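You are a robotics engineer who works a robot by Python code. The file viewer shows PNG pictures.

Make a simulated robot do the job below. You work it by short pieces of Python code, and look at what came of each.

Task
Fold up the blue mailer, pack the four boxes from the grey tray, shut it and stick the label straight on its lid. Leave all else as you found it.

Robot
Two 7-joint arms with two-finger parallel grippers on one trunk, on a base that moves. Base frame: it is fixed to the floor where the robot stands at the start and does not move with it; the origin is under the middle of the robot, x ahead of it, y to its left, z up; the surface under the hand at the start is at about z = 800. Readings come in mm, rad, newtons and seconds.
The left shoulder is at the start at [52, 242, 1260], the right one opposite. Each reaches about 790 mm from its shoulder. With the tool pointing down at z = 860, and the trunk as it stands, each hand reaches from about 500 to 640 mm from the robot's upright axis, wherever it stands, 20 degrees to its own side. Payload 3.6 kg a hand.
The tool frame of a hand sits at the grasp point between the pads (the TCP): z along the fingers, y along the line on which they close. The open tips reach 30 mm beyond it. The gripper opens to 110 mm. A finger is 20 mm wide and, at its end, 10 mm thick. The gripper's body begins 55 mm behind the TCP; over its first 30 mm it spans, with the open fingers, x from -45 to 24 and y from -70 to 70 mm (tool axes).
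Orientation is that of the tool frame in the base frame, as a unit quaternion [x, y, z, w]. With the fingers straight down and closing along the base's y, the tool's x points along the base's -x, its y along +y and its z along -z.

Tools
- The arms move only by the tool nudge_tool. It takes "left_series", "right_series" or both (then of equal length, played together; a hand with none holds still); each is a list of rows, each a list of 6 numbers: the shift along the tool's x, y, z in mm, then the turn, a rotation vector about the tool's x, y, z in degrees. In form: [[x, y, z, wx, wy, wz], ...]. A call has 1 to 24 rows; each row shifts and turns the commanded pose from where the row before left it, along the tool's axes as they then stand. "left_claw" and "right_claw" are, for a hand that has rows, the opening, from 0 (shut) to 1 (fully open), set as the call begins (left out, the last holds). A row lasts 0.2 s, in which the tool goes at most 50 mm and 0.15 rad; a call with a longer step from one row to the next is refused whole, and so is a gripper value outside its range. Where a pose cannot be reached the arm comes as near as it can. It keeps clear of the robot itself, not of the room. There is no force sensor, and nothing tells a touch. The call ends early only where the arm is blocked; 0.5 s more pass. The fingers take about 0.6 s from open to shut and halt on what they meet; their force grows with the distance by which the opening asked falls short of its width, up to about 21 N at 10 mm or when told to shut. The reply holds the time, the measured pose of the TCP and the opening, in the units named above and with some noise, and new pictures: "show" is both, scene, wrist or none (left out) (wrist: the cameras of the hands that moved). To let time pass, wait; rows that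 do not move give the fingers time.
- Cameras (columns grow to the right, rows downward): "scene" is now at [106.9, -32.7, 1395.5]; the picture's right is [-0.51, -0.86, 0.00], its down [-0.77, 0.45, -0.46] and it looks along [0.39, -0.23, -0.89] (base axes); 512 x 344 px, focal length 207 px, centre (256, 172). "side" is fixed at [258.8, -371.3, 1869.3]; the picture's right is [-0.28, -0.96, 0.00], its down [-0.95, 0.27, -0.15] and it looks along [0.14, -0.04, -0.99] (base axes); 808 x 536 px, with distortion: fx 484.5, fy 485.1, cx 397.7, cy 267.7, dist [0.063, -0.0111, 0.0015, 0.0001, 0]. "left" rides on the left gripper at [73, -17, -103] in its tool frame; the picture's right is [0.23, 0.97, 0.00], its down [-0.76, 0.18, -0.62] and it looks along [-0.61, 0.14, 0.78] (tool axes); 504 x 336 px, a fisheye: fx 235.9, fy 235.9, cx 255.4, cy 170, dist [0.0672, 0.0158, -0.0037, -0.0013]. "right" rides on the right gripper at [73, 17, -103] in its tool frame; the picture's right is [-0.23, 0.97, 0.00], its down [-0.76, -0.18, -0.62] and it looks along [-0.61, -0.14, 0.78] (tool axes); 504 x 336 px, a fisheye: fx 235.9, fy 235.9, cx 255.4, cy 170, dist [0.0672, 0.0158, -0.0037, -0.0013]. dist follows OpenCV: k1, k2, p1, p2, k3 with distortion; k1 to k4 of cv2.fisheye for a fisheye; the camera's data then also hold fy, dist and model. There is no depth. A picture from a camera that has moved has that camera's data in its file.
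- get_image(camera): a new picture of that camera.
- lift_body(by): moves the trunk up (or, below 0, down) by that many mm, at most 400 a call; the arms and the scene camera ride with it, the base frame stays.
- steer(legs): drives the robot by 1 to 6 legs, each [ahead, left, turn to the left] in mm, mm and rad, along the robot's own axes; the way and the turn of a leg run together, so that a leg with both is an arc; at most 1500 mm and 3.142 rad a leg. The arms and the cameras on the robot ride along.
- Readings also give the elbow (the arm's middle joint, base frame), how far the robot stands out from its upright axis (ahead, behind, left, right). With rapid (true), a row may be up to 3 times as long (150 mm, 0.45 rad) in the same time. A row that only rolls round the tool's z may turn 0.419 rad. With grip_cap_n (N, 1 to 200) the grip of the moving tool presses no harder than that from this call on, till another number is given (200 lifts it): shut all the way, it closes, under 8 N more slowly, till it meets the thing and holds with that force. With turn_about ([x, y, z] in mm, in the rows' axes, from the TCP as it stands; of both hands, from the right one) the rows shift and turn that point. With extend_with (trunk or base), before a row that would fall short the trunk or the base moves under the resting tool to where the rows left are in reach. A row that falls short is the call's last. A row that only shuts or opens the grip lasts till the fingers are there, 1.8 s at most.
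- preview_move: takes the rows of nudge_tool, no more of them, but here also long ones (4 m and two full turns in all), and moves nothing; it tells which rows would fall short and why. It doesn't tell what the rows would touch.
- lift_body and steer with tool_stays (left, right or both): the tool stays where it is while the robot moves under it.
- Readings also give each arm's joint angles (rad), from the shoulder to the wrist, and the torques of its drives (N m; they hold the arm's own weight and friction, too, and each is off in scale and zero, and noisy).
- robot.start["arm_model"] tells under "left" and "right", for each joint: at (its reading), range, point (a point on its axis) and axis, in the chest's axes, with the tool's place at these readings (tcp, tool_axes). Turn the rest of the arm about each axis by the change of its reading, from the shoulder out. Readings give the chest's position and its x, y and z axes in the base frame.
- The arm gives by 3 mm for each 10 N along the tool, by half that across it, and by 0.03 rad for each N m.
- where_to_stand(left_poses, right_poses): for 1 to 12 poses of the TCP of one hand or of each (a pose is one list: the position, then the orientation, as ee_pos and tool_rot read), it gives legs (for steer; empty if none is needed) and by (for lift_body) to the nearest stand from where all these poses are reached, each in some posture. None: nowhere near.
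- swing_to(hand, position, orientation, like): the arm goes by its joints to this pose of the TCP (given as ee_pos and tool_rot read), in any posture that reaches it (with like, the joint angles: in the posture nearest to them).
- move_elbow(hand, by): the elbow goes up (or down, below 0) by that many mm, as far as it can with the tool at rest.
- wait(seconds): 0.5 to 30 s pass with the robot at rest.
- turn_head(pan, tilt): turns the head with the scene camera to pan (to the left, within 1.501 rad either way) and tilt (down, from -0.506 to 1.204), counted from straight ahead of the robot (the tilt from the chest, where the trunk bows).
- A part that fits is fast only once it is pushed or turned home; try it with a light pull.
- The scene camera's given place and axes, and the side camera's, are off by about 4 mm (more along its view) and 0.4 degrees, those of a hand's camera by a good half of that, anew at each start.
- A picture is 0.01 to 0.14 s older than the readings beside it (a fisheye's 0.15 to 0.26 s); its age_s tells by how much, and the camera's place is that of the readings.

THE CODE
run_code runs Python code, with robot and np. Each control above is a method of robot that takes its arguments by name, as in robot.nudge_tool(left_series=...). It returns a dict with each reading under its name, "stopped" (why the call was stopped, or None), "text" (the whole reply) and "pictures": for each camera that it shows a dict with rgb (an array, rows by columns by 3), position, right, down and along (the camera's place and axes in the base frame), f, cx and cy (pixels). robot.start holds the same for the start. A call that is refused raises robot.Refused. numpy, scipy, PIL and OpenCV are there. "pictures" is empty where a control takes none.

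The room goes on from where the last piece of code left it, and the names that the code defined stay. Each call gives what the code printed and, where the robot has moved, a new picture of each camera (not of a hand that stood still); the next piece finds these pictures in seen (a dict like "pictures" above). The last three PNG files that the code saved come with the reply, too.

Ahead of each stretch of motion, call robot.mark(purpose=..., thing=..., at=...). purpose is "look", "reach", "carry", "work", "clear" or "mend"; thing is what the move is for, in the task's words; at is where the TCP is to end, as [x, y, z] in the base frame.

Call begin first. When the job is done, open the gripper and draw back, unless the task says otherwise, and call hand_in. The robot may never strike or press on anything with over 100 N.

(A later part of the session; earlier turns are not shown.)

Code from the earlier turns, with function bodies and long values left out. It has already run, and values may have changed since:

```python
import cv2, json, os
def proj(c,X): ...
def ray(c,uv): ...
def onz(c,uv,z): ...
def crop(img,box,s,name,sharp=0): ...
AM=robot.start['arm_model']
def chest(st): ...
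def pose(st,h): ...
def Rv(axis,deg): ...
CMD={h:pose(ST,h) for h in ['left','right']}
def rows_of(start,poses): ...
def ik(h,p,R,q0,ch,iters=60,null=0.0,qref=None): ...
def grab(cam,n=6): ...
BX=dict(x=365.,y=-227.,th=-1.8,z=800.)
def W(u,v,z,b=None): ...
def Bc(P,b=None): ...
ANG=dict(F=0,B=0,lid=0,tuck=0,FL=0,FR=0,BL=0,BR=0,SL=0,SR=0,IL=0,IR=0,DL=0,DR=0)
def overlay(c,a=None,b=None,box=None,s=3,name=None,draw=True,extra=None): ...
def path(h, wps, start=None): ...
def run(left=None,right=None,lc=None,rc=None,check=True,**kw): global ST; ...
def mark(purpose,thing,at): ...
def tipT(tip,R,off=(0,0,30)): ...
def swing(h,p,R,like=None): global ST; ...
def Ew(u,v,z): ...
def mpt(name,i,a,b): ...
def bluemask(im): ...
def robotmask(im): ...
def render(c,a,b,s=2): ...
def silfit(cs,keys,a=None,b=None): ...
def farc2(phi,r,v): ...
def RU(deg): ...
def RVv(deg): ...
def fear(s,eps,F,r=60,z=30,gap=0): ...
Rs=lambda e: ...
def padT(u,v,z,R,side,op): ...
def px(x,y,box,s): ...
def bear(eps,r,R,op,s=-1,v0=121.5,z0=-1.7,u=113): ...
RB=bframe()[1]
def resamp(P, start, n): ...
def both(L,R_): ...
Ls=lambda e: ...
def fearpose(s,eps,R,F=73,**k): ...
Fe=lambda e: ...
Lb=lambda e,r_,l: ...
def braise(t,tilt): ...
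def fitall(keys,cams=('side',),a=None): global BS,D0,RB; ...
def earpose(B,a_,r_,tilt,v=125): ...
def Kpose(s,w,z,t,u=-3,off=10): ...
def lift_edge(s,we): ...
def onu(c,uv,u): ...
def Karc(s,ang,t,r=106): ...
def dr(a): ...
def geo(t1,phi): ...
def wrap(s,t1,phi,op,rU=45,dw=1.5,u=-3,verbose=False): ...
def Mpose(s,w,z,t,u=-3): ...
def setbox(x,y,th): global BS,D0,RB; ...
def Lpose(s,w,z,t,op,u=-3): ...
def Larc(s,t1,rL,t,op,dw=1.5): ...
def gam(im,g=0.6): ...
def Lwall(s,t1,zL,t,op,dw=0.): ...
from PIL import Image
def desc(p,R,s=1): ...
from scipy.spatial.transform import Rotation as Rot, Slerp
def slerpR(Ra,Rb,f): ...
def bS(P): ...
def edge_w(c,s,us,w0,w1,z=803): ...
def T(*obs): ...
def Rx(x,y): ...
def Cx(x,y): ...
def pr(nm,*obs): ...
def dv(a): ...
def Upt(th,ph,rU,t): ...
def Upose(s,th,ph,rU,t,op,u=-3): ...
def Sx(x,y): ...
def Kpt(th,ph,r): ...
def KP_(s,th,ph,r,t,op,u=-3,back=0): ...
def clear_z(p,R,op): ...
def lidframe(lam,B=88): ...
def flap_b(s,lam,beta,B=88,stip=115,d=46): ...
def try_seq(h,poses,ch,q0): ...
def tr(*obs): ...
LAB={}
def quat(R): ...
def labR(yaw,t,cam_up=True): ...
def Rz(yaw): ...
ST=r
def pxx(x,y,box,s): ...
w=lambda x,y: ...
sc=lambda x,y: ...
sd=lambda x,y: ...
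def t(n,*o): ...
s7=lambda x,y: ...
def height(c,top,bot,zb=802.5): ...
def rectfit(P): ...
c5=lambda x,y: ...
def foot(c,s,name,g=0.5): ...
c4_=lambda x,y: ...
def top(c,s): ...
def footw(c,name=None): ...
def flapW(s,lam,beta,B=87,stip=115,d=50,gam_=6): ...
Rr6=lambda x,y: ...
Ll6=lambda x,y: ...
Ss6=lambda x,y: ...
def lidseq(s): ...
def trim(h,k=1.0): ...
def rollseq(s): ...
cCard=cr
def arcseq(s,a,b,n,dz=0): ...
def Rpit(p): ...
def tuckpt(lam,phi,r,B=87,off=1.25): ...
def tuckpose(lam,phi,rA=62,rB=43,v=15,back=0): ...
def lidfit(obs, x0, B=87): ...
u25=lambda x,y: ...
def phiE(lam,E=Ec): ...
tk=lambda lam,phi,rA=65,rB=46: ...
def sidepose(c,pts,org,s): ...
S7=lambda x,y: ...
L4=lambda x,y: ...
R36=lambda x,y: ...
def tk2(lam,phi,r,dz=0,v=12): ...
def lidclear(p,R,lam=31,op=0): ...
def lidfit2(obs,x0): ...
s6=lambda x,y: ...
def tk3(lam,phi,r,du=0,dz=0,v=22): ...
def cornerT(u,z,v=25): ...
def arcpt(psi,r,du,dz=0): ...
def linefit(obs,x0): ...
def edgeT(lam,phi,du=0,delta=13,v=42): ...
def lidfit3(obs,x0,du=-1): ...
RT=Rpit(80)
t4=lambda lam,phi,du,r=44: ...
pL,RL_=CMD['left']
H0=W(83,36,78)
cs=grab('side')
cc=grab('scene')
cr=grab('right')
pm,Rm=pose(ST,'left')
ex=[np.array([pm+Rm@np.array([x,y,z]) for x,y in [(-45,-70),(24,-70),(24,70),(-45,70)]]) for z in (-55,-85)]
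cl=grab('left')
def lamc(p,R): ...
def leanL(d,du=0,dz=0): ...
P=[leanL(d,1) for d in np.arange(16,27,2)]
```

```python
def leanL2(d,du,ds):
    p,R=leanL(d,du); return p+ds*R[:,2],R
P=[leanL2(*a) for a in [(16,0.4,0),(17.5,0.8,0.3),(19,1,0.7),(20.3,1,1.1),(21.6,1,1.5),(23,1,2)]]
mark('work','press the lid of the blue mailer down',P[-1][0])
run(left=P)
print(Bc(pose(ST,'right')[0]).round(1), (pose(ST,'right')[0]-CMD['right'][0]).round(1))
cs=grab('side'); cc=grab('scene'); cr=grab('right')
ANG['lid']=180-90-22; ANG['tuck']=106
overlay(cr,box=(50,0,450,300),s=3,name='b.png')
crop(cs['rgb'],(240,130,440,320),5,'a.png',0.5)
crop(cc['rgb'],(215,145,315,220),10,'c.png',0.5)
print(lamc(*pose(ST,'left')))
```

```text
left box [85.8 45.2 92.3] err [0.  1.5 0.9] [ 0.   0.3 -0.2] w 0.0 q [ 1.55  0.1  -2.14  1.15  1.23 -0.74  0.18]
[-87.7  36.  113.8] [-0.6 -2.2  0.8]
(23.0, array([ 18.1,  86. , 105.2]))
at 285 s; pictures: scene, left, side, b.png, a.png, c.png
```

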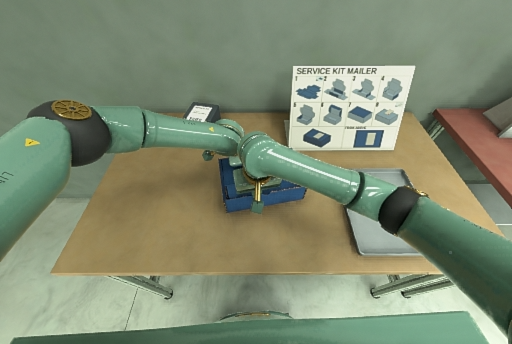

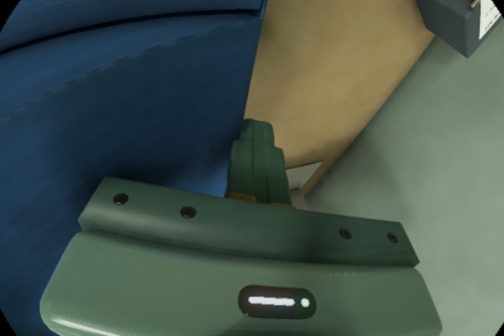

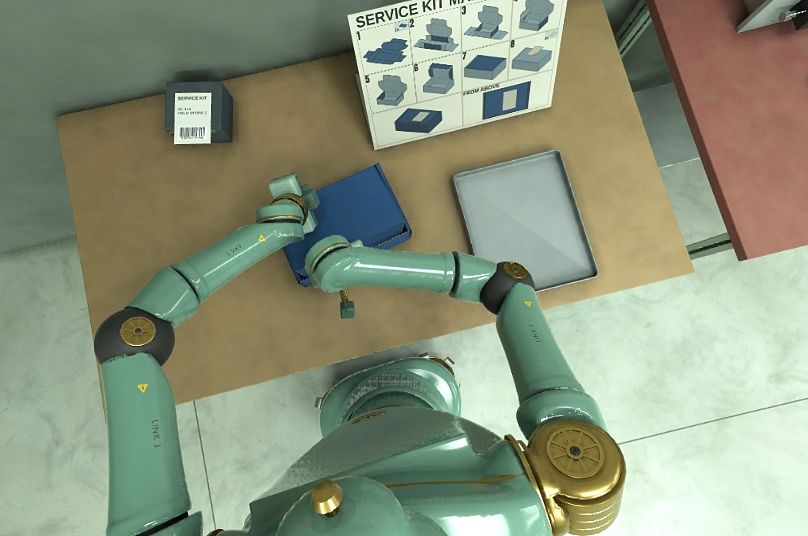

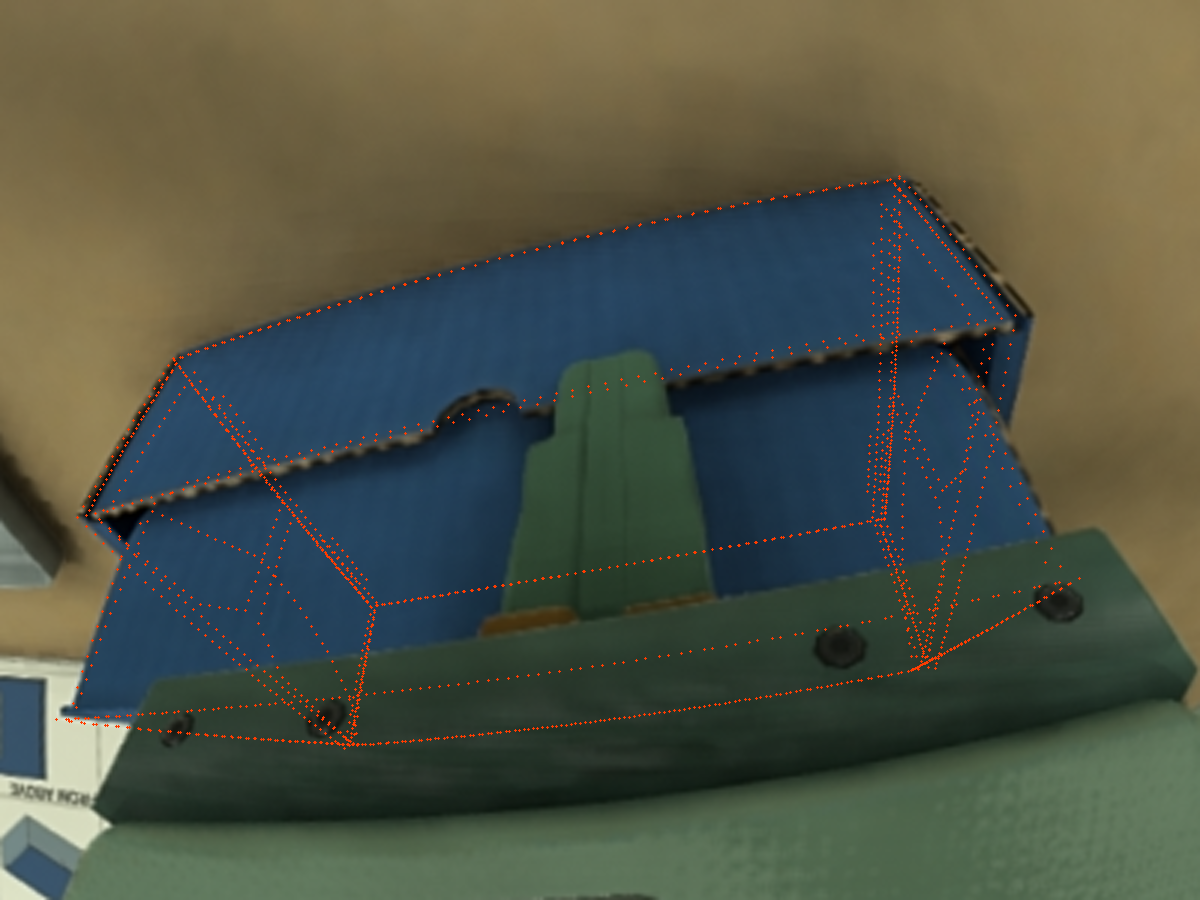

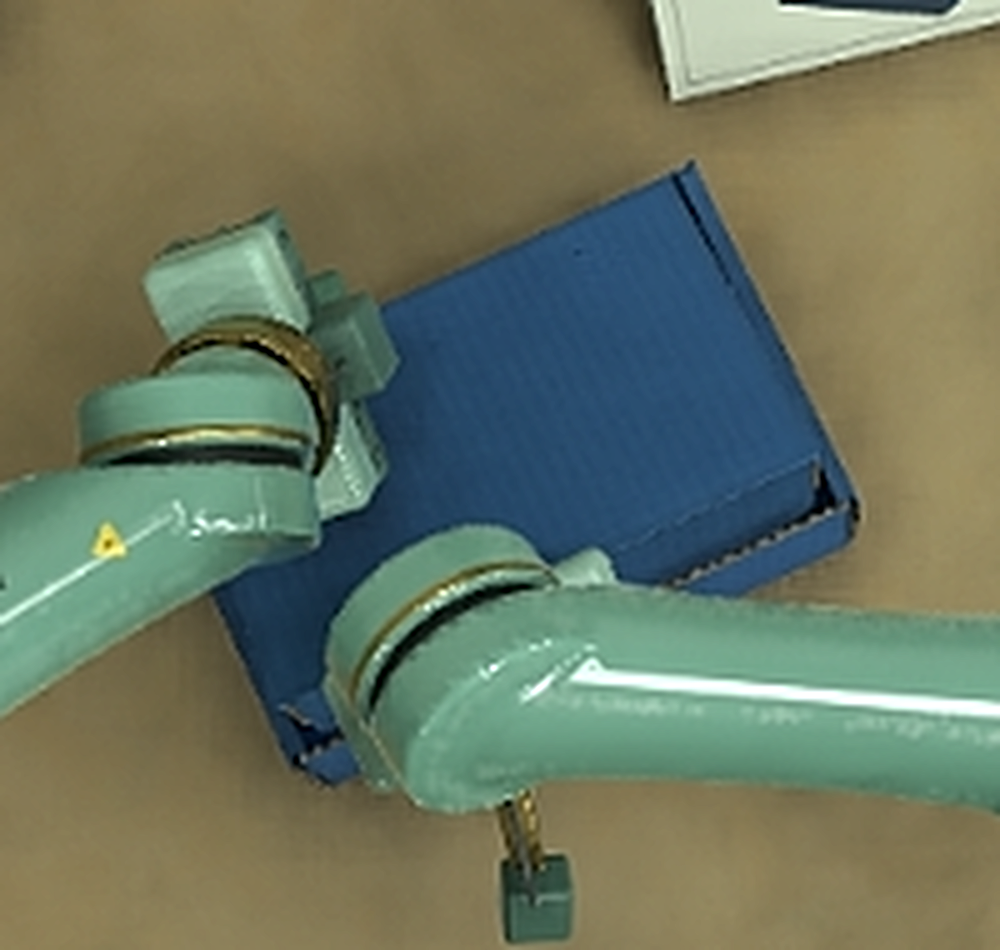

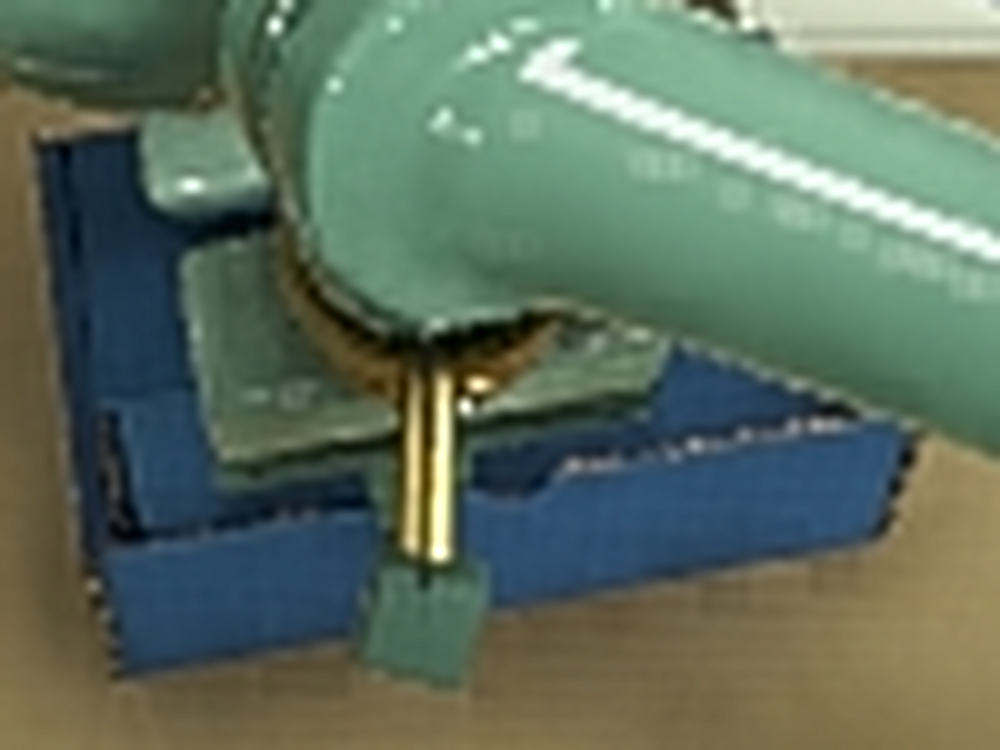

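```python
def lidpress(lam,r=150,v=0,uh=81):
    uc=uh-r*np.cos(np.radians(lam)); zc=78.5+r*np.sin(np.radians(lam))
    return cornerT(uc+18.7,zc+3.3,v)
wps=[(*cornerT(-79,88,38),7),(*cornerT(-83,105,32),18),(*cornerT(-81,130,20),28),(*cornerT(-72,146,10),22),(*cornerT(-55,150,3),20),(*cornerT(-42,143,0),16),(*lidpress(21),9),(*lidpress(17.5),10),(*lidpress(14),10)]
mark('work','press the lid of the blue mailer shut',lidpress(0)[0])
run(right=path('right',wps))
e=pose(ST,'right')[0]-CMD['right'][0]
if e[2]<5:
    run(right=path('right',[(*lidpress(10.5),10),(*lidpress(7),10)]))
    e=pose(ST,'right')[0]-CMD['right'][0]
    if e[2]<5:
        run(right=path('right',[(*lidpress(3.5),10),(*lidpress(1.5),6),(*lidpress(0),5)]))
cs=grab('side'); cc=grab('scene'); cr=grab('right')
crop(cr['rgb'],(0,0,504,336),2,'b.png',0.3)
crop(cs['rgb'],(240,130,440,320),5,'a.png',0.5)
crop(cc['rgb'],(215,145,315,220),10,'c.png',0.5)
```

```text
right box [-60.6  -1.3 146.4] err [-0.  -1.3  0.4] [-0.1 -0.1 -0.1] w 0.0 q [ 0.97  0.28 -1.09  1.68  1.53 -2.17  1.7 ]
right box [-64.5  -1.8 127.2] err [-0.4 -1.9 -0.8] [-0.1  0.1 -0. ] w 0.0 q [ 0.94  0.28 -1.09  1.66  1.46 -2.12  1.66]
right box [-64.9  -1.5 109. ] err [ 0.2 -1.5 -0.7] [-0.1  0.1 -0.1] w 0.0 q [ 0.9   0.28 -1.1   1.64  1.4  -2.06  1.61]
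at 289 s; pictures: scene, right, side, b.png, a.png, c.png
```

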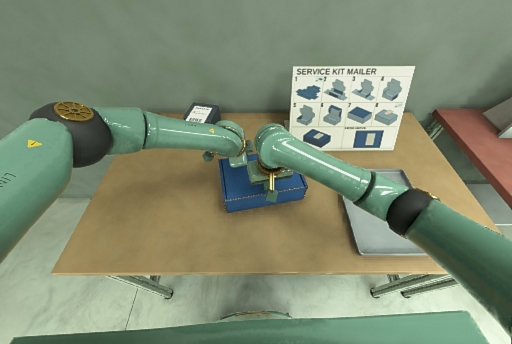

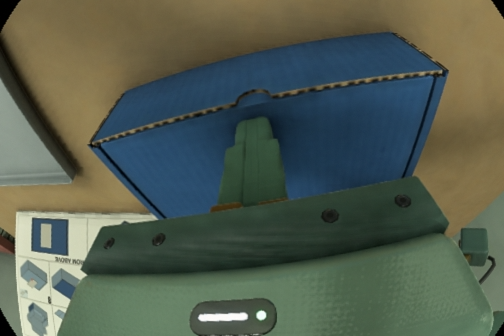

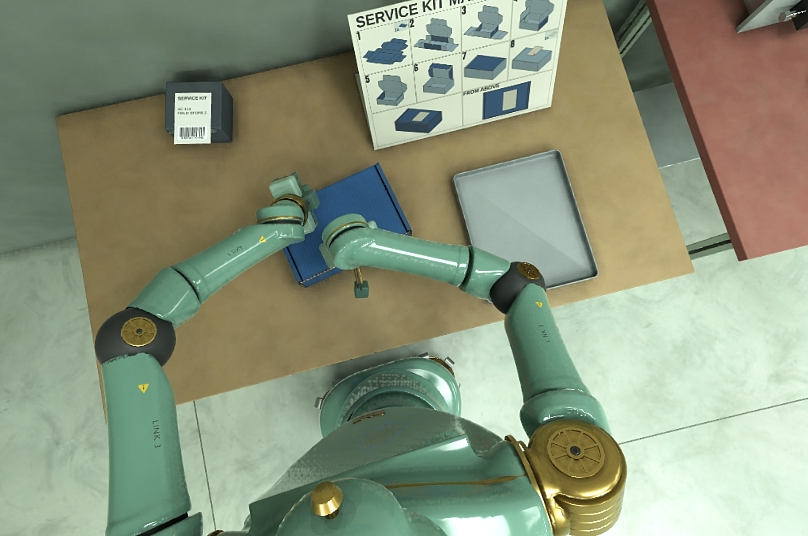

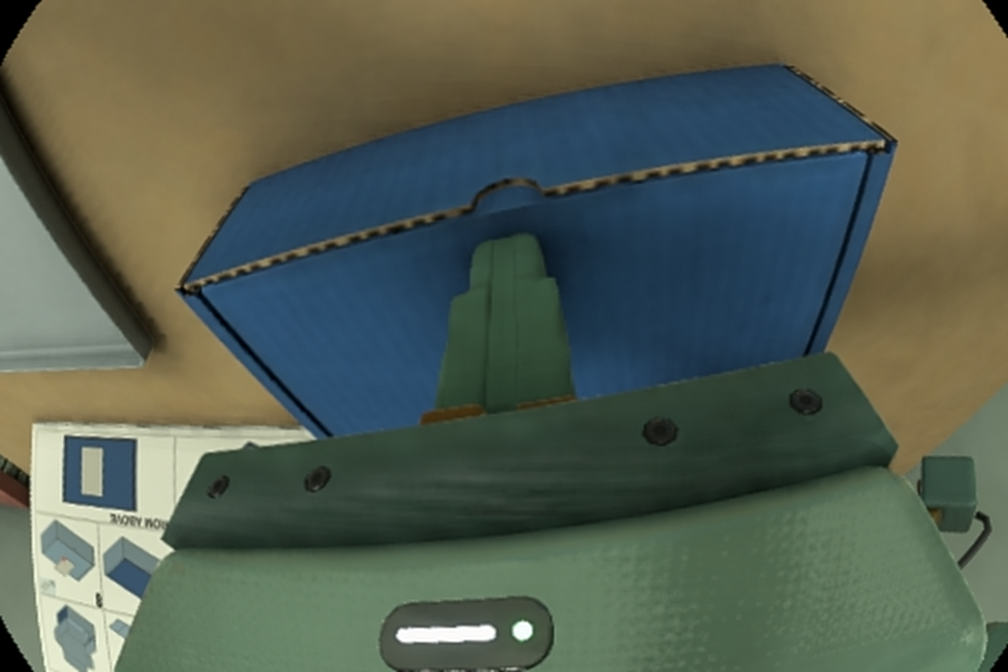

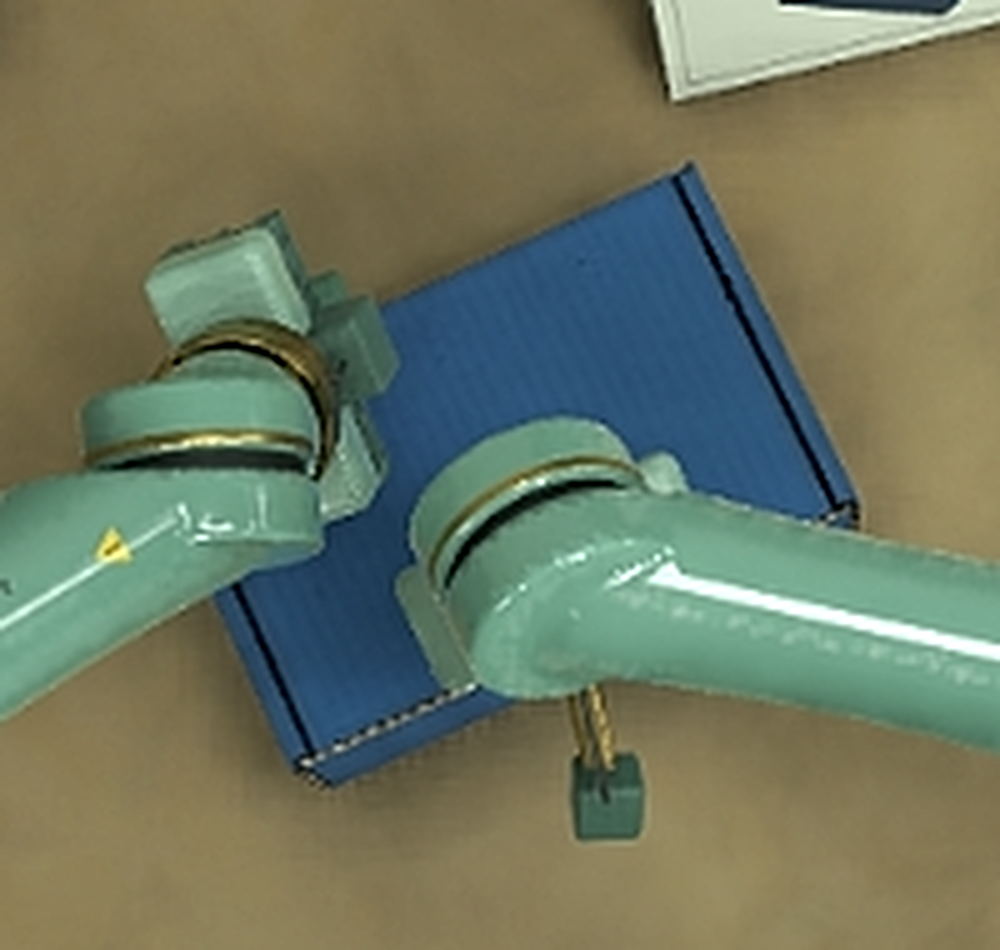

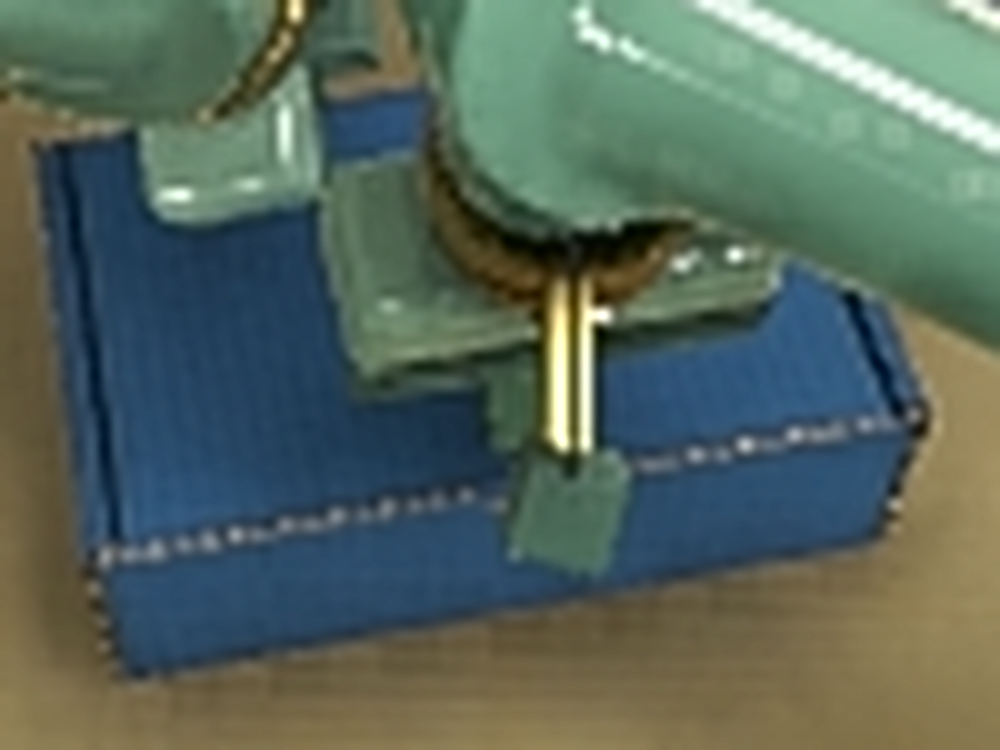

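```python
cs=grab('side',16); cr=grab('right',12); cc=grab('scene',12)
a=cv2.resize(gam(cr['rgb'],0.7)[115:185,80:150],None,fx=7,fy=7,interpolation=cv2.INTER_CUBIC)
b=cv2.resize(gam(cr['rgb'],0.7)[45:115,390:460],None,fx=7,fy=7,interpolation=cv2.INTER_CUBIC)
c=cv2.resize(gam(cr['rgb'],0.7)[65:135,220:290],None,fx=7,fy=7,interpolation=cv2.INTER_CUBIC)
Image.fromarray(np.hstack([a,c,b])).save('b.png')
crop(cs['rgb'],(455,70,555,130),12,'a.png',0.3)
crop(cs['rgb'],(155,70,245,155),11,'c.png',0.3)
```

```text
at 289 s; pictures: b.png, a.png, c.png
```

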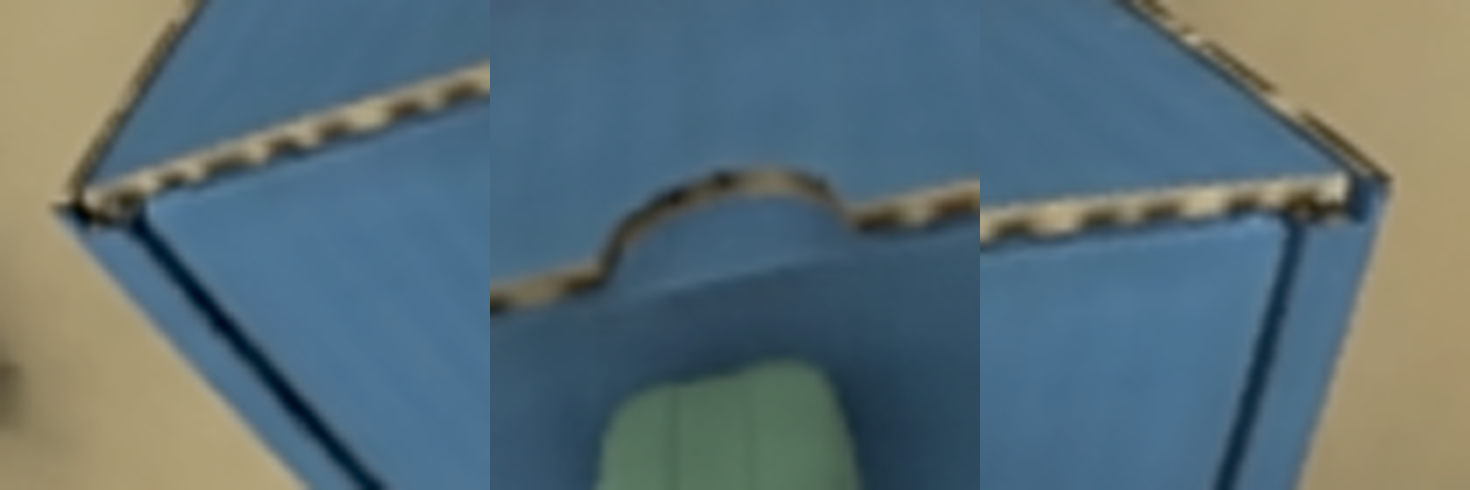

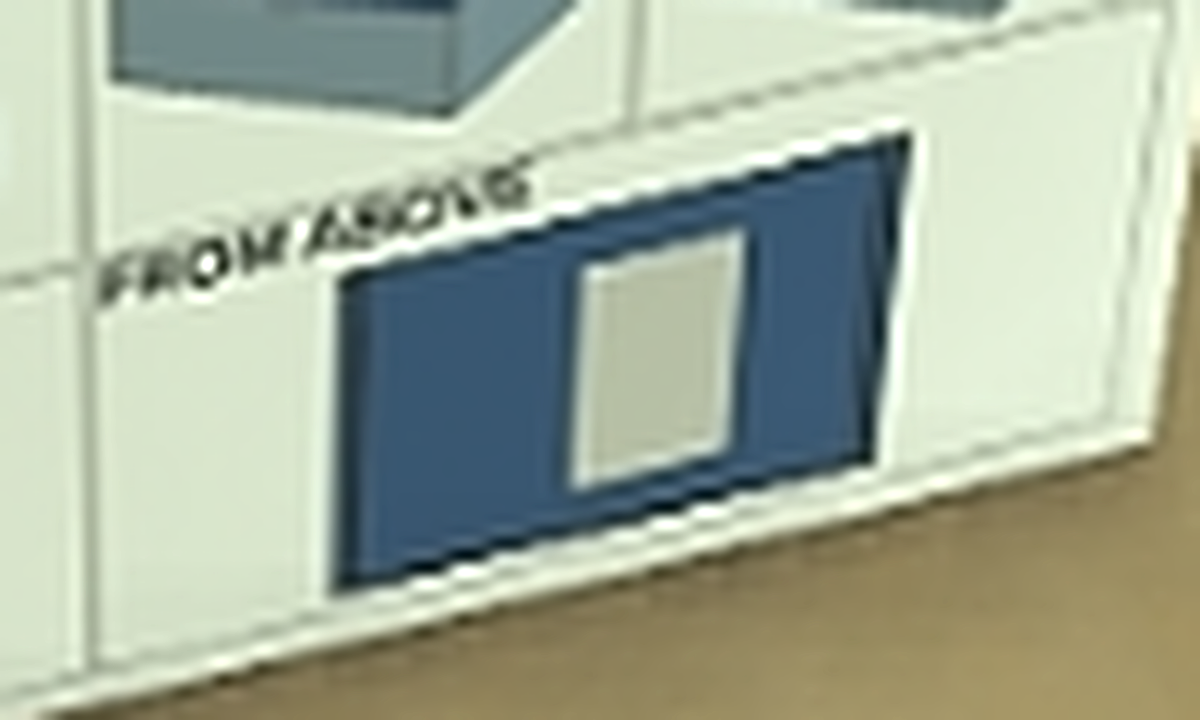

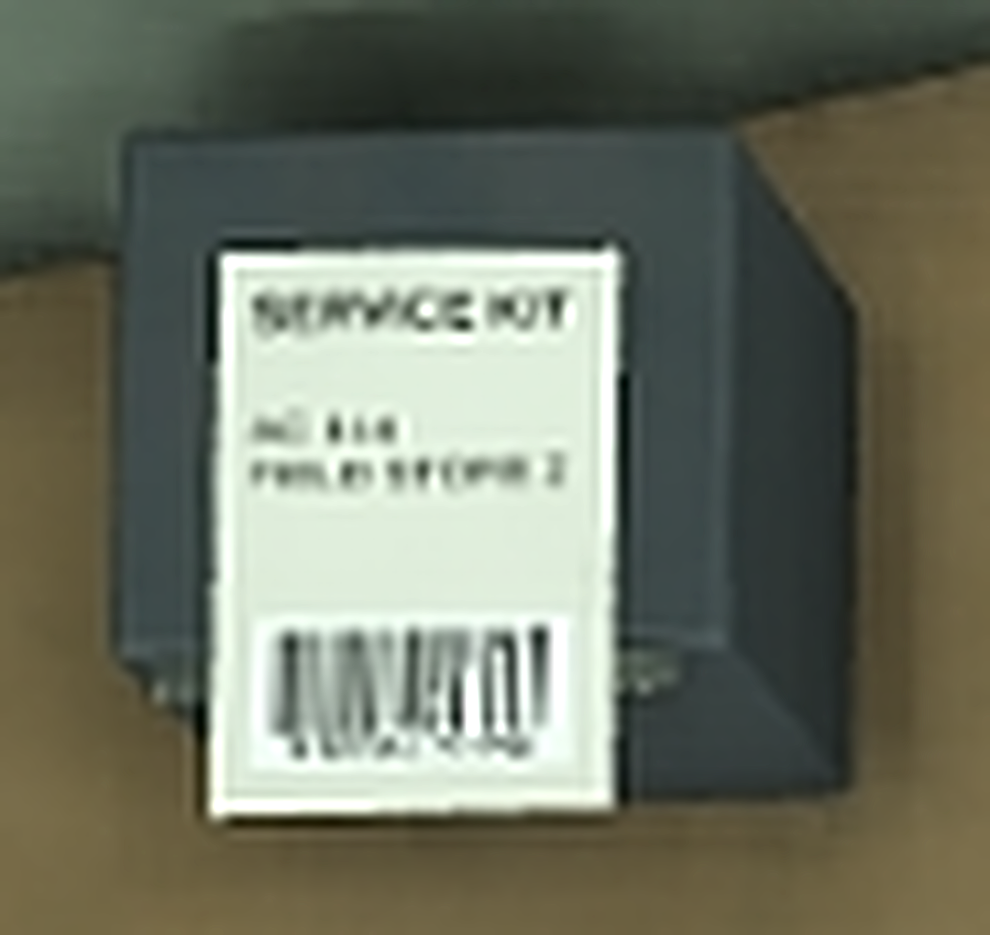

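```python
def cardrect(c,px,s=4,m=25,Wd=259,Hd=166):
    # px: TL,TR,BR,BL image px of box outline
    d=np.array([ray(c,np.array(p,float)) for p in px]); mz=d.mean(0); mz/=np.linalg.norm(mz)
    ax=np.cross(mz,[0.3,0.2,0.9]); ax/=np.linalg.norm(ax); ay=np.cross(mz,ax)
    q=np.stack([d@ax/(d@mz),d@ay/(d@mz)],1)
    Hm=cv2.getPerspectiveTransform(np.float32([[-Wd/2,-Hd/2],[Wd/2,-Hd/2],[Wd/2,Hd/2],[-Wd/2,Hd/2]]),np.float32(q*1000))
    a=np.arange(-Wd/2-m,Wd/2+m,1/s); b=np.arange(-Hd/2-m,Hd/2+m,1/s); aa,bb=np.meshgrid(a,b)
    P=np.stack([aa,bb,np.ones_like(aa)],-1)@Hm.T; P=P[...,:2]/P[...,2:]/1000
    X=c['position']+500*(mz+P[...,:1]*ax+P[...,1:]*ay)
    uv=proj(c,X).astype(np.float32); im=cv2.remap(c['rgb'],uv[...,0],uv[...,1],cv2.INTER_CUBIC)
    return im,a,b
def edges(im,a,b):
    g=im[...,0].astype(float)
    out=[]
    for prof,x in [(g[(abs(b)<35)].mean(0),a),(g[:,(a>0)&(a<40)].mean(1),b)]:
        dg=np.abs(np.gradient(prof)); from scipy.signal import find_peaks
        pk,_=find_peaks(dg,height=dg.max()*0.4,distance=20); 
        out.append([round(float(np.sum(x[max(0,k-10):k+11]*dg[max(0,k-10):k+11])/np.sum(dg[max(0,k-10):k+11])),1) for k in pk])
    return out
px=[pxx(x,y,(455,70),12) for x,y in [(340,278),(914,132),(874,463),(334,594)]]
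im1,a,b=cardrect(cs,px); print(edges(im1,a,b)); Image.fromarray(im1).save('a.png')
crop(cr['rgb'],(10,200,110,290),10,'b.png',0.3)
crop(cCard['rgb'],(0,0,504,336),2,'c.png',0.3)
```

```text
[[-132.6, -16.6, 56.8, 128.8], [-85.0, -57.8, 56.5, 84.2, 106.6]]
at 289 s; pictures: a.png, b.png, c.png
```

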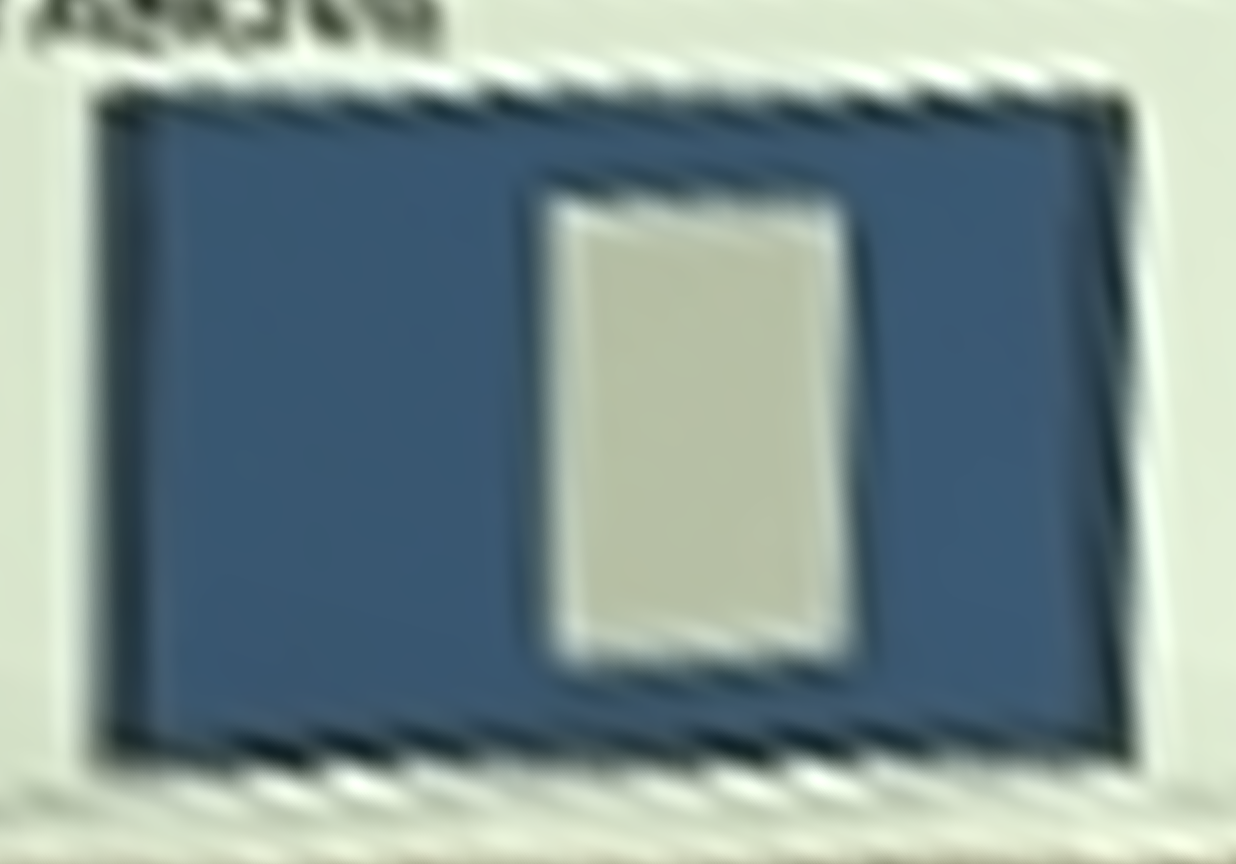

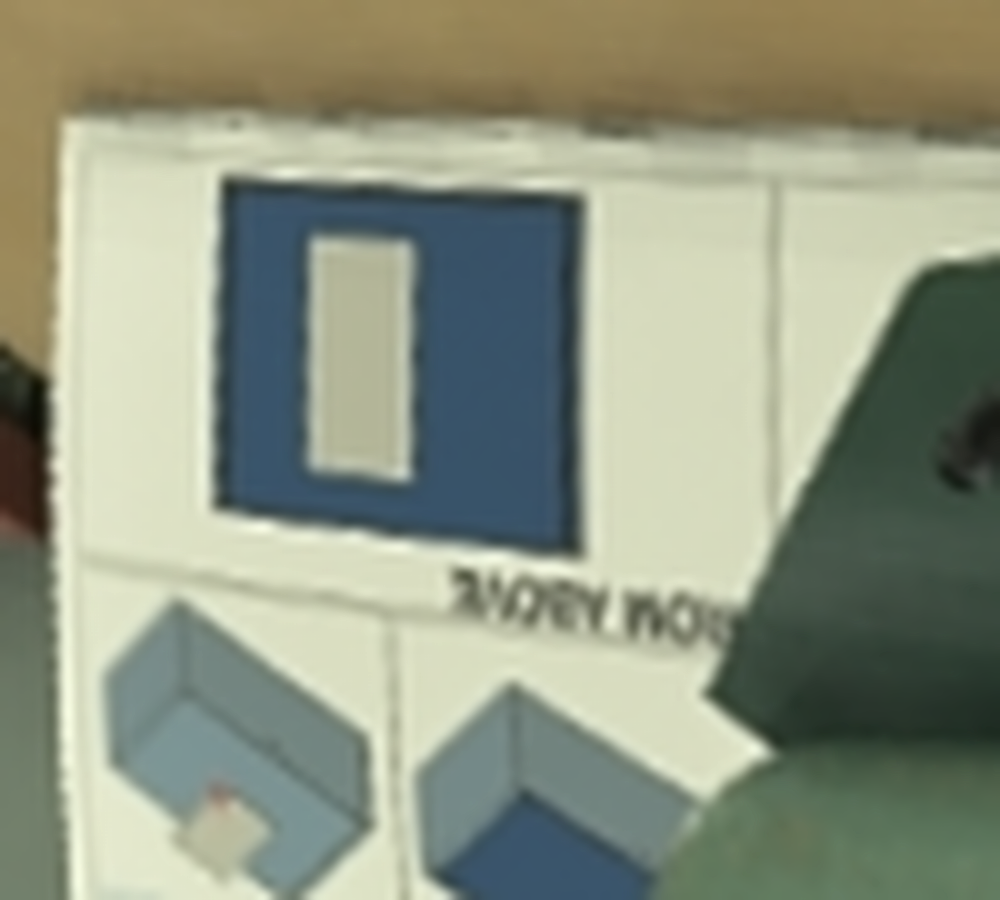

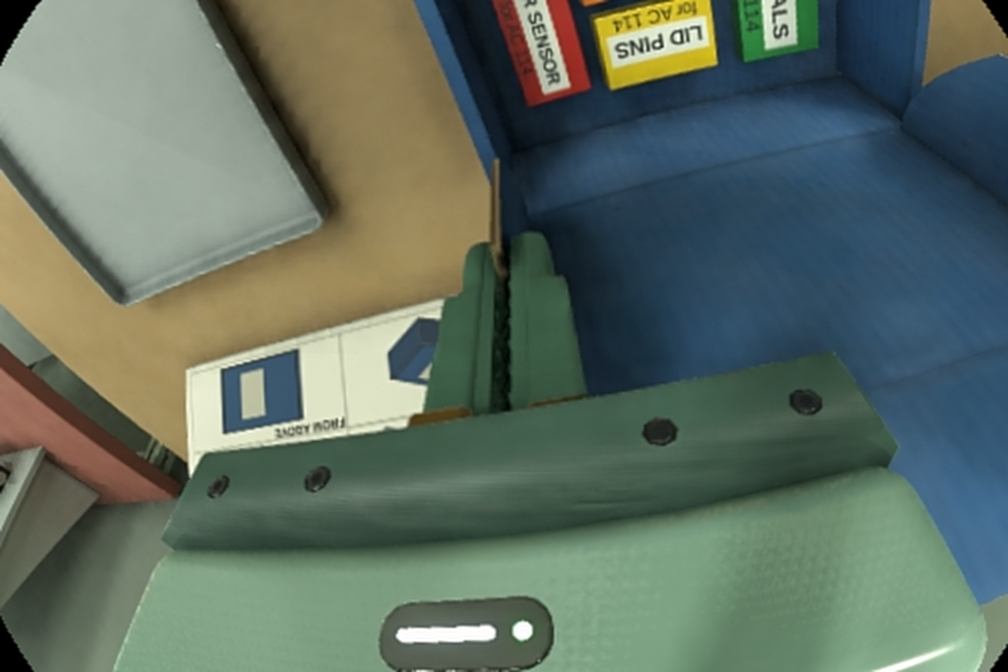

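```python
px=[pxx(x,y,(10,200),10) for x,y in [(584,556),(214,508),(222,176),(586,196)]]
im2,a,b=cardrect(cr,px); print(edges(im2,a,b))
# whole card from side + scene
pxs=[pxx(x,y,(300,0),3) for x,y in [(165,218),(770,115),(753,321),(224,449)]]
crop(gam(cs['rgb'],0.8),(385,95,455,145),14,'a.png',0.5)
crop(gam(cs['rgb'],0.9),(455,35,560,90),11,'b.png',0.5)
Image.fromarray(im2).save('c.png')
```

```text
[[-130.8, -124.9, -16.7, 59.4, 124.4, 130.5, 136.2], [-84.7, -56.6, 58.1, 83.9]]
at 289 s; pictures: a.png, b.png, c.png
```

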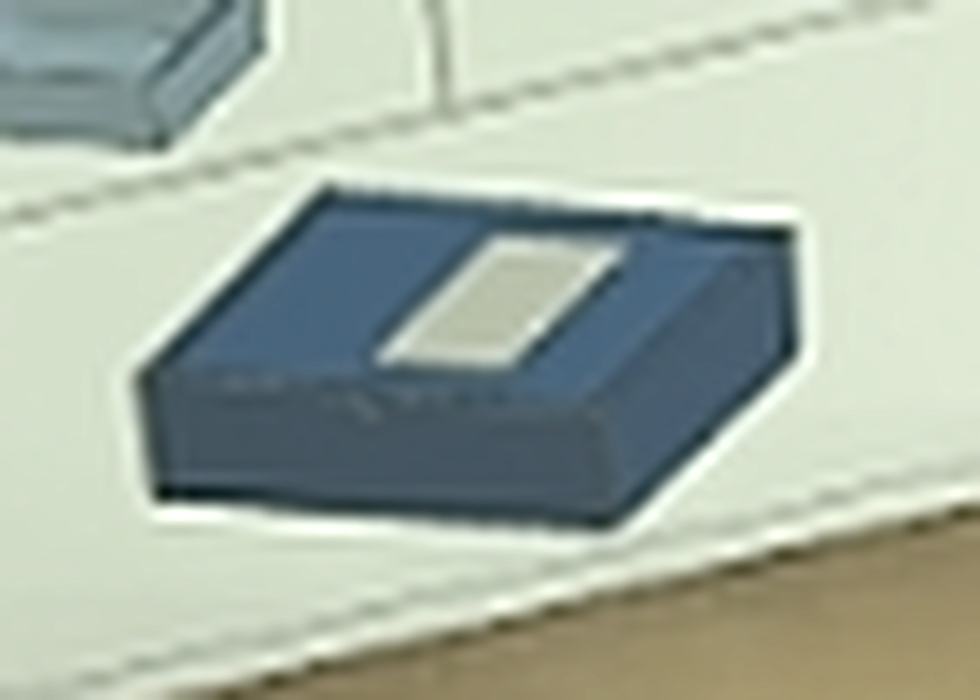

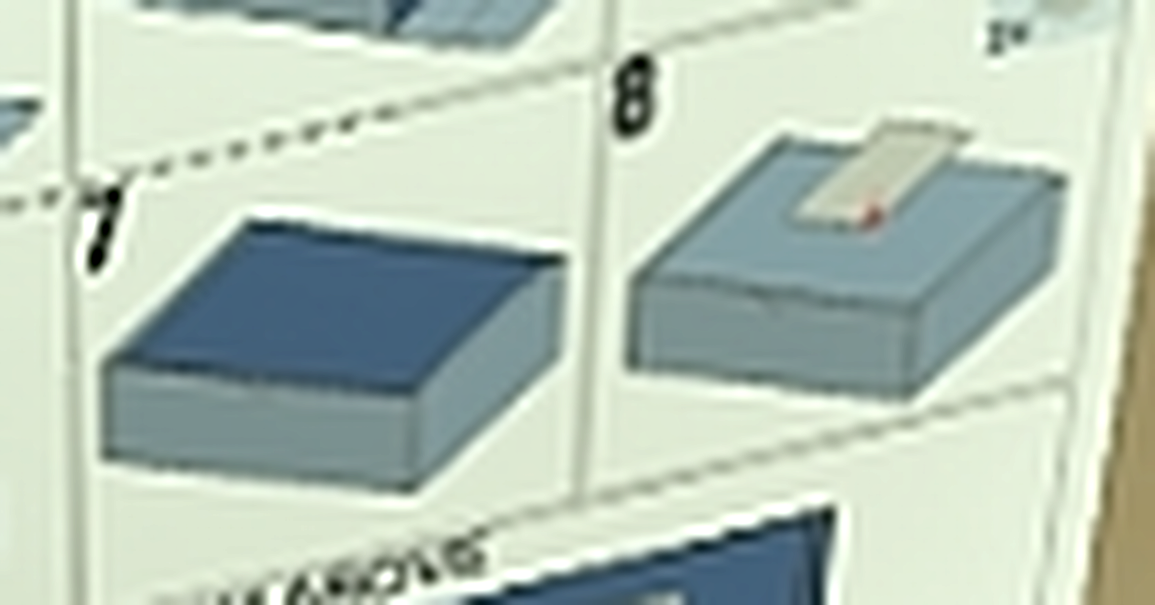

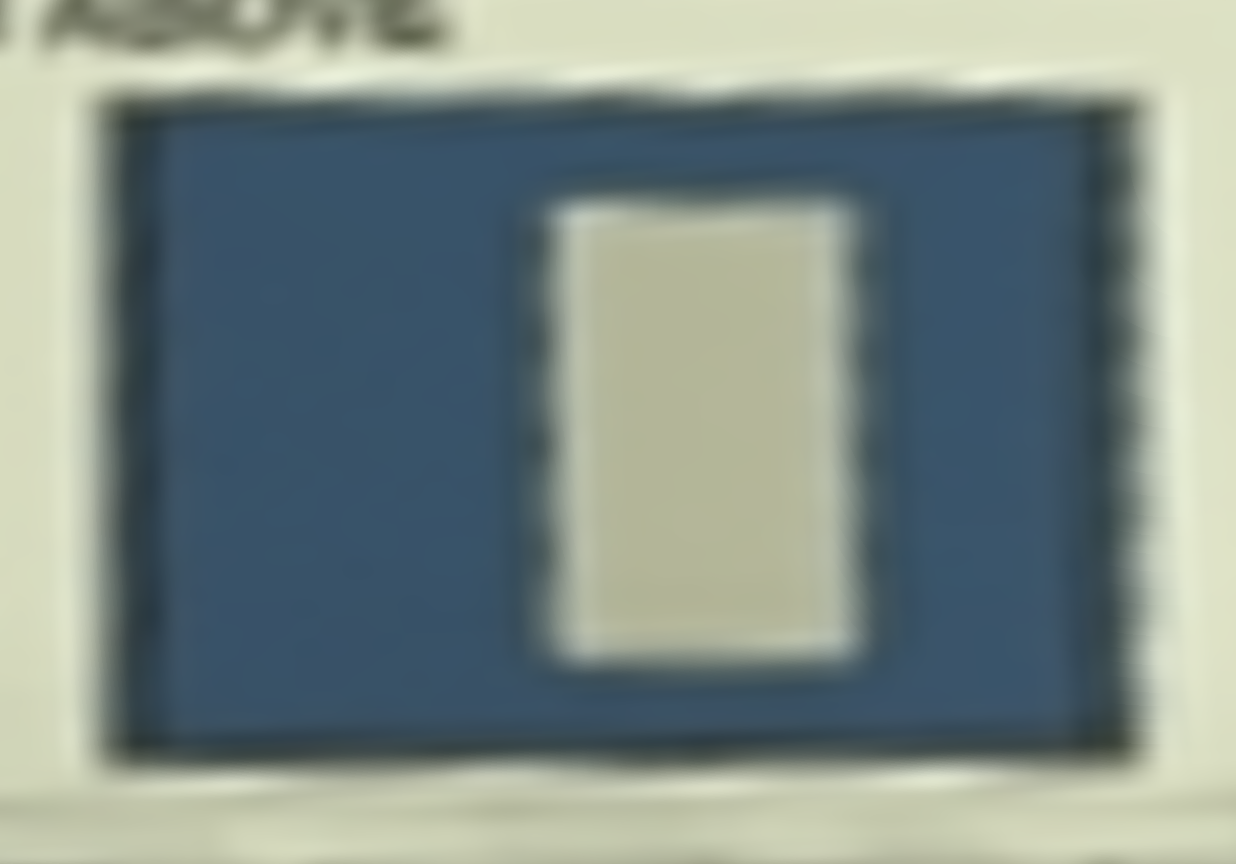

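```python
print(LAB)
pxs=[pxx(x,y,(155,70),11) for x,y in [(210,818),(616,808),(620,248),(219,254)]]
for z in (869,871,873):
    Q=np.array([onz(cs,p,z) for p in pxs]); print(z,Q.round(1).tolist(),[round(np.linalg.norm(Q[i]-Q[(i+1)%4]),1) for i in range(4)],np.degrees(np.arctan2(*((Q[2]+Q[3]-Q[0]-Q[1])[[1,0]]))).round(2))
am=robot.start['arm_model']['left']; print(am)
```

```text
{'lab FL': array([904.6, -60. , 875.2]), 'lab FR': array([ 884.2, -134.4,  877. ]), 'lab NR': array([ 776.6, -104.6,  868.5]), 'lab NL': array([794.2, -29.7, 871.3]), 'blk FL': array([935.2, -47. , 871.7]), 'blk FR': array([ 905.9, -160.9,  870.4]), 'blk NR': array([ 802.3, -133.5,  871.6]), 'blk NL': array([833.7, -19.1, 869.7]), 'blk bot NR': array([ 799.8, -134.3,  805. ])}
869 [[795.7, -27.8, 869.0], [777.0, -103.0, 869.0], [889.3, -130.8, 869.0], [908.5, -55.6, 869.0]] [np.float64(77.5), np.float64(115.7), np.float64(77.6), np.float64(116.1)] -13.85
871 [[794.7, -28.5, 871.0], [776.0, -103.5, 871.0], [888.0, -131.2, 871.0], [907.2, -56.2, 871.0]] [np.float64(77.3), np.float64(115.5), np.float64(77.5), np.float64(115.9)] -13.85
873 [[793.6, -29.2, 873.0], [774.9, -104.1, 873.0], [886.8, -131.7, 873.0], [905.9, -56.8, 873.0]] [np.float64(77.2), np.float64(115.2), np.float64(77.3), np.float64(115.6)] -13.85
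{'at': [1.20847, -0.00855, -1.38649, 1.47864, 1.81619, -2.09806, 2.13], 'range': [[-1.15192, 2.96706], [-0.40143, 2.56563], [-2.56563, 2.56563], [0.03491, 2.51327], [-2.86234, 2.86234], [-2.86234, 2.86234], [-3.00197, 3.00197]], 'point': [[19.5, 174.0, 0.2], [19.5, 242.0, 0.2], [107.0, 241.2, -33.0], [312.9, 210.7, -105.2], [353.1, 122.8, -102.9], [381.0, -69.1, -75.3], [385.9, -69.1, -130.1]], 'axis': [[0.0, -1.0, 0.0002], [0.3541, 0.0002, 0.9352], [-0.9352, 0.0086, 0.3541], [-0.3495, -0.1835, -0.9188], [-0.1428, 0.9796, -0.1413], [-0.7757, 0.4598, 0.4323], [-0.0893, 0.0008, 0.996]], 'slides': [False, False, False, False, False, False, False], 'tcp': [398.0, -69.2, -264.5], 'tool_axes': [[-0.996, 0.0, -0.0893], [0.0001, 1.0, -0.0008], [0.0893, -0.0008, -0.996]]}
at 289 s; pictures: none, as the robot has not moved
```

```python
LN=np.array([786.2,-67.6,871.]); LYAW=-14.1
ld=Rv([0,0,1],LYAW)@np.array([1.,0,0])
def pl(p,R): return [float(a) for a in p]+[float(a) for a in Rot.from_matrix(R).as_quat()]
ch=chest(ST); q0=np.array(ST['left_joint angles'])
rng=np.random.default_rng(0); lim=np.array(AM['left']['range'])
for cu in (True,False):
  for t in (8,15):
    Rp=labR(LYAW,t,cu); pp=tipT(LN+18*ld,Rp)
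    Rq=labR(BX['th'],t,cu); pq=tipT(W(-39,-21.5,94),Rq)
    print('cam_left',cu,'t',t,'pick',pp.round(0),'place',pq.round(0))
    for nm,poses in (('pick',[pl(pp,Rp)]),('place',[pl(pq,Rq)]),('both',[pl(pp,Rp),pl(pq,Rq)])):
        r=robot.where_to_stand(left_poses=poses); print('   ',nm,r['text'][:200] if r else r)
    for nm,(p,R) in (('pick',(pp,Rp)),('place',(pq,Rq))):
        q,ep,er=ik('left',p,R,q0,ch,200); print('    ik',nm,q.round(2),round(ep,1),round(er,3))
```

```text
cam_left True t 8 pick [775. -65. 875.] place [ 466. -358.  899.]
    pick legs: []
by: -300.0
    place legs: []
by: -200.0
    both legs: [[0.0, 0.0, -0.262]]
by: -200.0
    ik pick [ 1.19  0.04 -1.9   0.07 -1.73 -0.6   2.25] 101.1 0.115
    ik place [ 1.07 -0.26 -2.13  1.17  0.61 -2.19  1.35] 0.0 0.0
cam_left True t 15 pick [776. -65. 879.] place [ 467. -358.  903.]
    pick legs: []
by: -300.0
    place legs: [[0.0, -75.0, 0.0]]
by: 0.0
    both legs: []
by: -300.0
    ik pick [ 1.07 -0.12  0.47  0.24 -1.56  0.4  -0.74] 97.9 0.111
    ik place [ 1.16 -0.24 -2.13  1.27  0.75 -2.15  1.33] 0.1 0.0
cam_left False t 8 pick [775. -65. 875.] place [ 466. -358.  899.]
    pick legs: []
by: -300.0
    place legs: []
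by: -200.0
    both legs: [[0.0, 0.0, -0.262]]
by: -200.0
    ik pick [ 1.2   0.06 -1.93  0.12  1.21  0.62  1.86] 107.1 0.136
    ik place [ 0.02 -0.4  -0.63  1.41 -1.3  -0.87  3.  ] 15.5 0.16
cam_left False t 15 pick [776. -65. 879.] place [ 467. -358.  903.]
    pick legs: []
by: -300.0
    place legs: [[0.0, -75.0, 0.0]]
by: 0.0
    both legs: []
by: -300.0
    ik pick [ 1.2  -0.06 -2.33  0.03  1.29  0.46  2.3 ] 115.3 0.16
    ik place [ 0.06 -0.4  -0.66  1.4  -1.15 -0.99  3.  ] 9.3 0.091
at 289 s; pictures: scene, side
```

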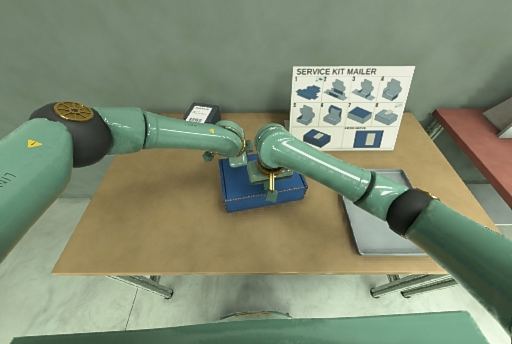

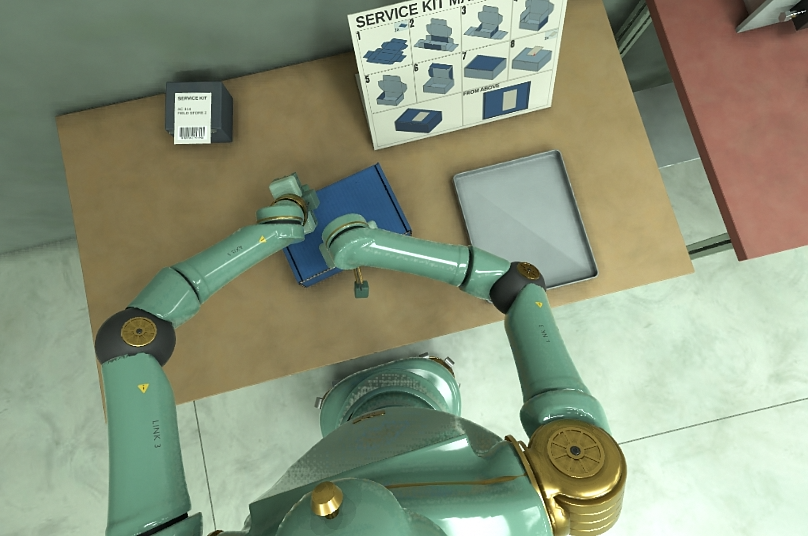

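```python
c0=robot.start['pictures']['side']
crop(gam(c0['rgb'],0.8),(0,280,520,536),2,'a.png',0.3)
crop(gam(cs['rgb'],0.8),(220,300,560,536),3,'b.png',0.3)
print([onz(cs,np.array(p,float),800.5).round(0) for p in [(380,408),(330,430),(440,412),(380,352),(370,356)]])
print([onz(cs,np.array(p,float),1150).round(0) for p in [(380,408),(330,430),(440,412)]])
print(robot.start['text'][:1500])
```

```text
[array([ 136., -297.,  800.]), array([ 123., -184.,  800.]), array([  93., -417.,  800.]), array([ 248., -328.,  800.]), array([ 246., -305.,  800.])]
[array([ 176., -321., 1150.]), array([ 168., -245., 1150.]), array([ 147., -402., 1150.])]
clock: 0.0
left_ee_pos: [406.1, -69.8, 962.7]
left_tool_rot: [0.001, 1.0, 0.0, 0.0]
left_gripper_width: 110.2
left_joint angles: [1.208, -0.009, -1.386, 1.478, 1.817, -2.098, 2.129]
left_joint torques: [13.96, -2.25, 6.06, 1.53, 0.12, -0.06, -0.07]
left_elbow: [337.0, 210.9, 1126.0]
right_ee_pos: [332.1, -463.1, 1041.5]
right_tool_rot: [0.0, 1.0, 0.0, -0.001]
right_gripper_width: 110.0
right_joint angles: [-0.024, 2.025, -0.323, 2.066, 2.124, -1.157, 0.691]
right_joint torques: [7.71, 12.3, 4.53, -1.69, 0.05, 0.03, 0.09]
right_elbow: [95.0, -525.1, 1383.0]
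trunk travel left (down, up): [-375.0, 388.0]
robot x, y, heading: [3.5, -0.4, 0.002]
stands out: [464.0, 270.0, 297.0, 599.0]
chest position: [32.4, -0.1, 1261.9]
chest axes: [[0.996, 0.0, -0.0891], [0.0, 1.0, 0.0002], [0.0891, -0.0002, 0.996]]
head pan, tilt: [-0.531, 1.096]
at 289 s; pictures: a.png, b.png
```

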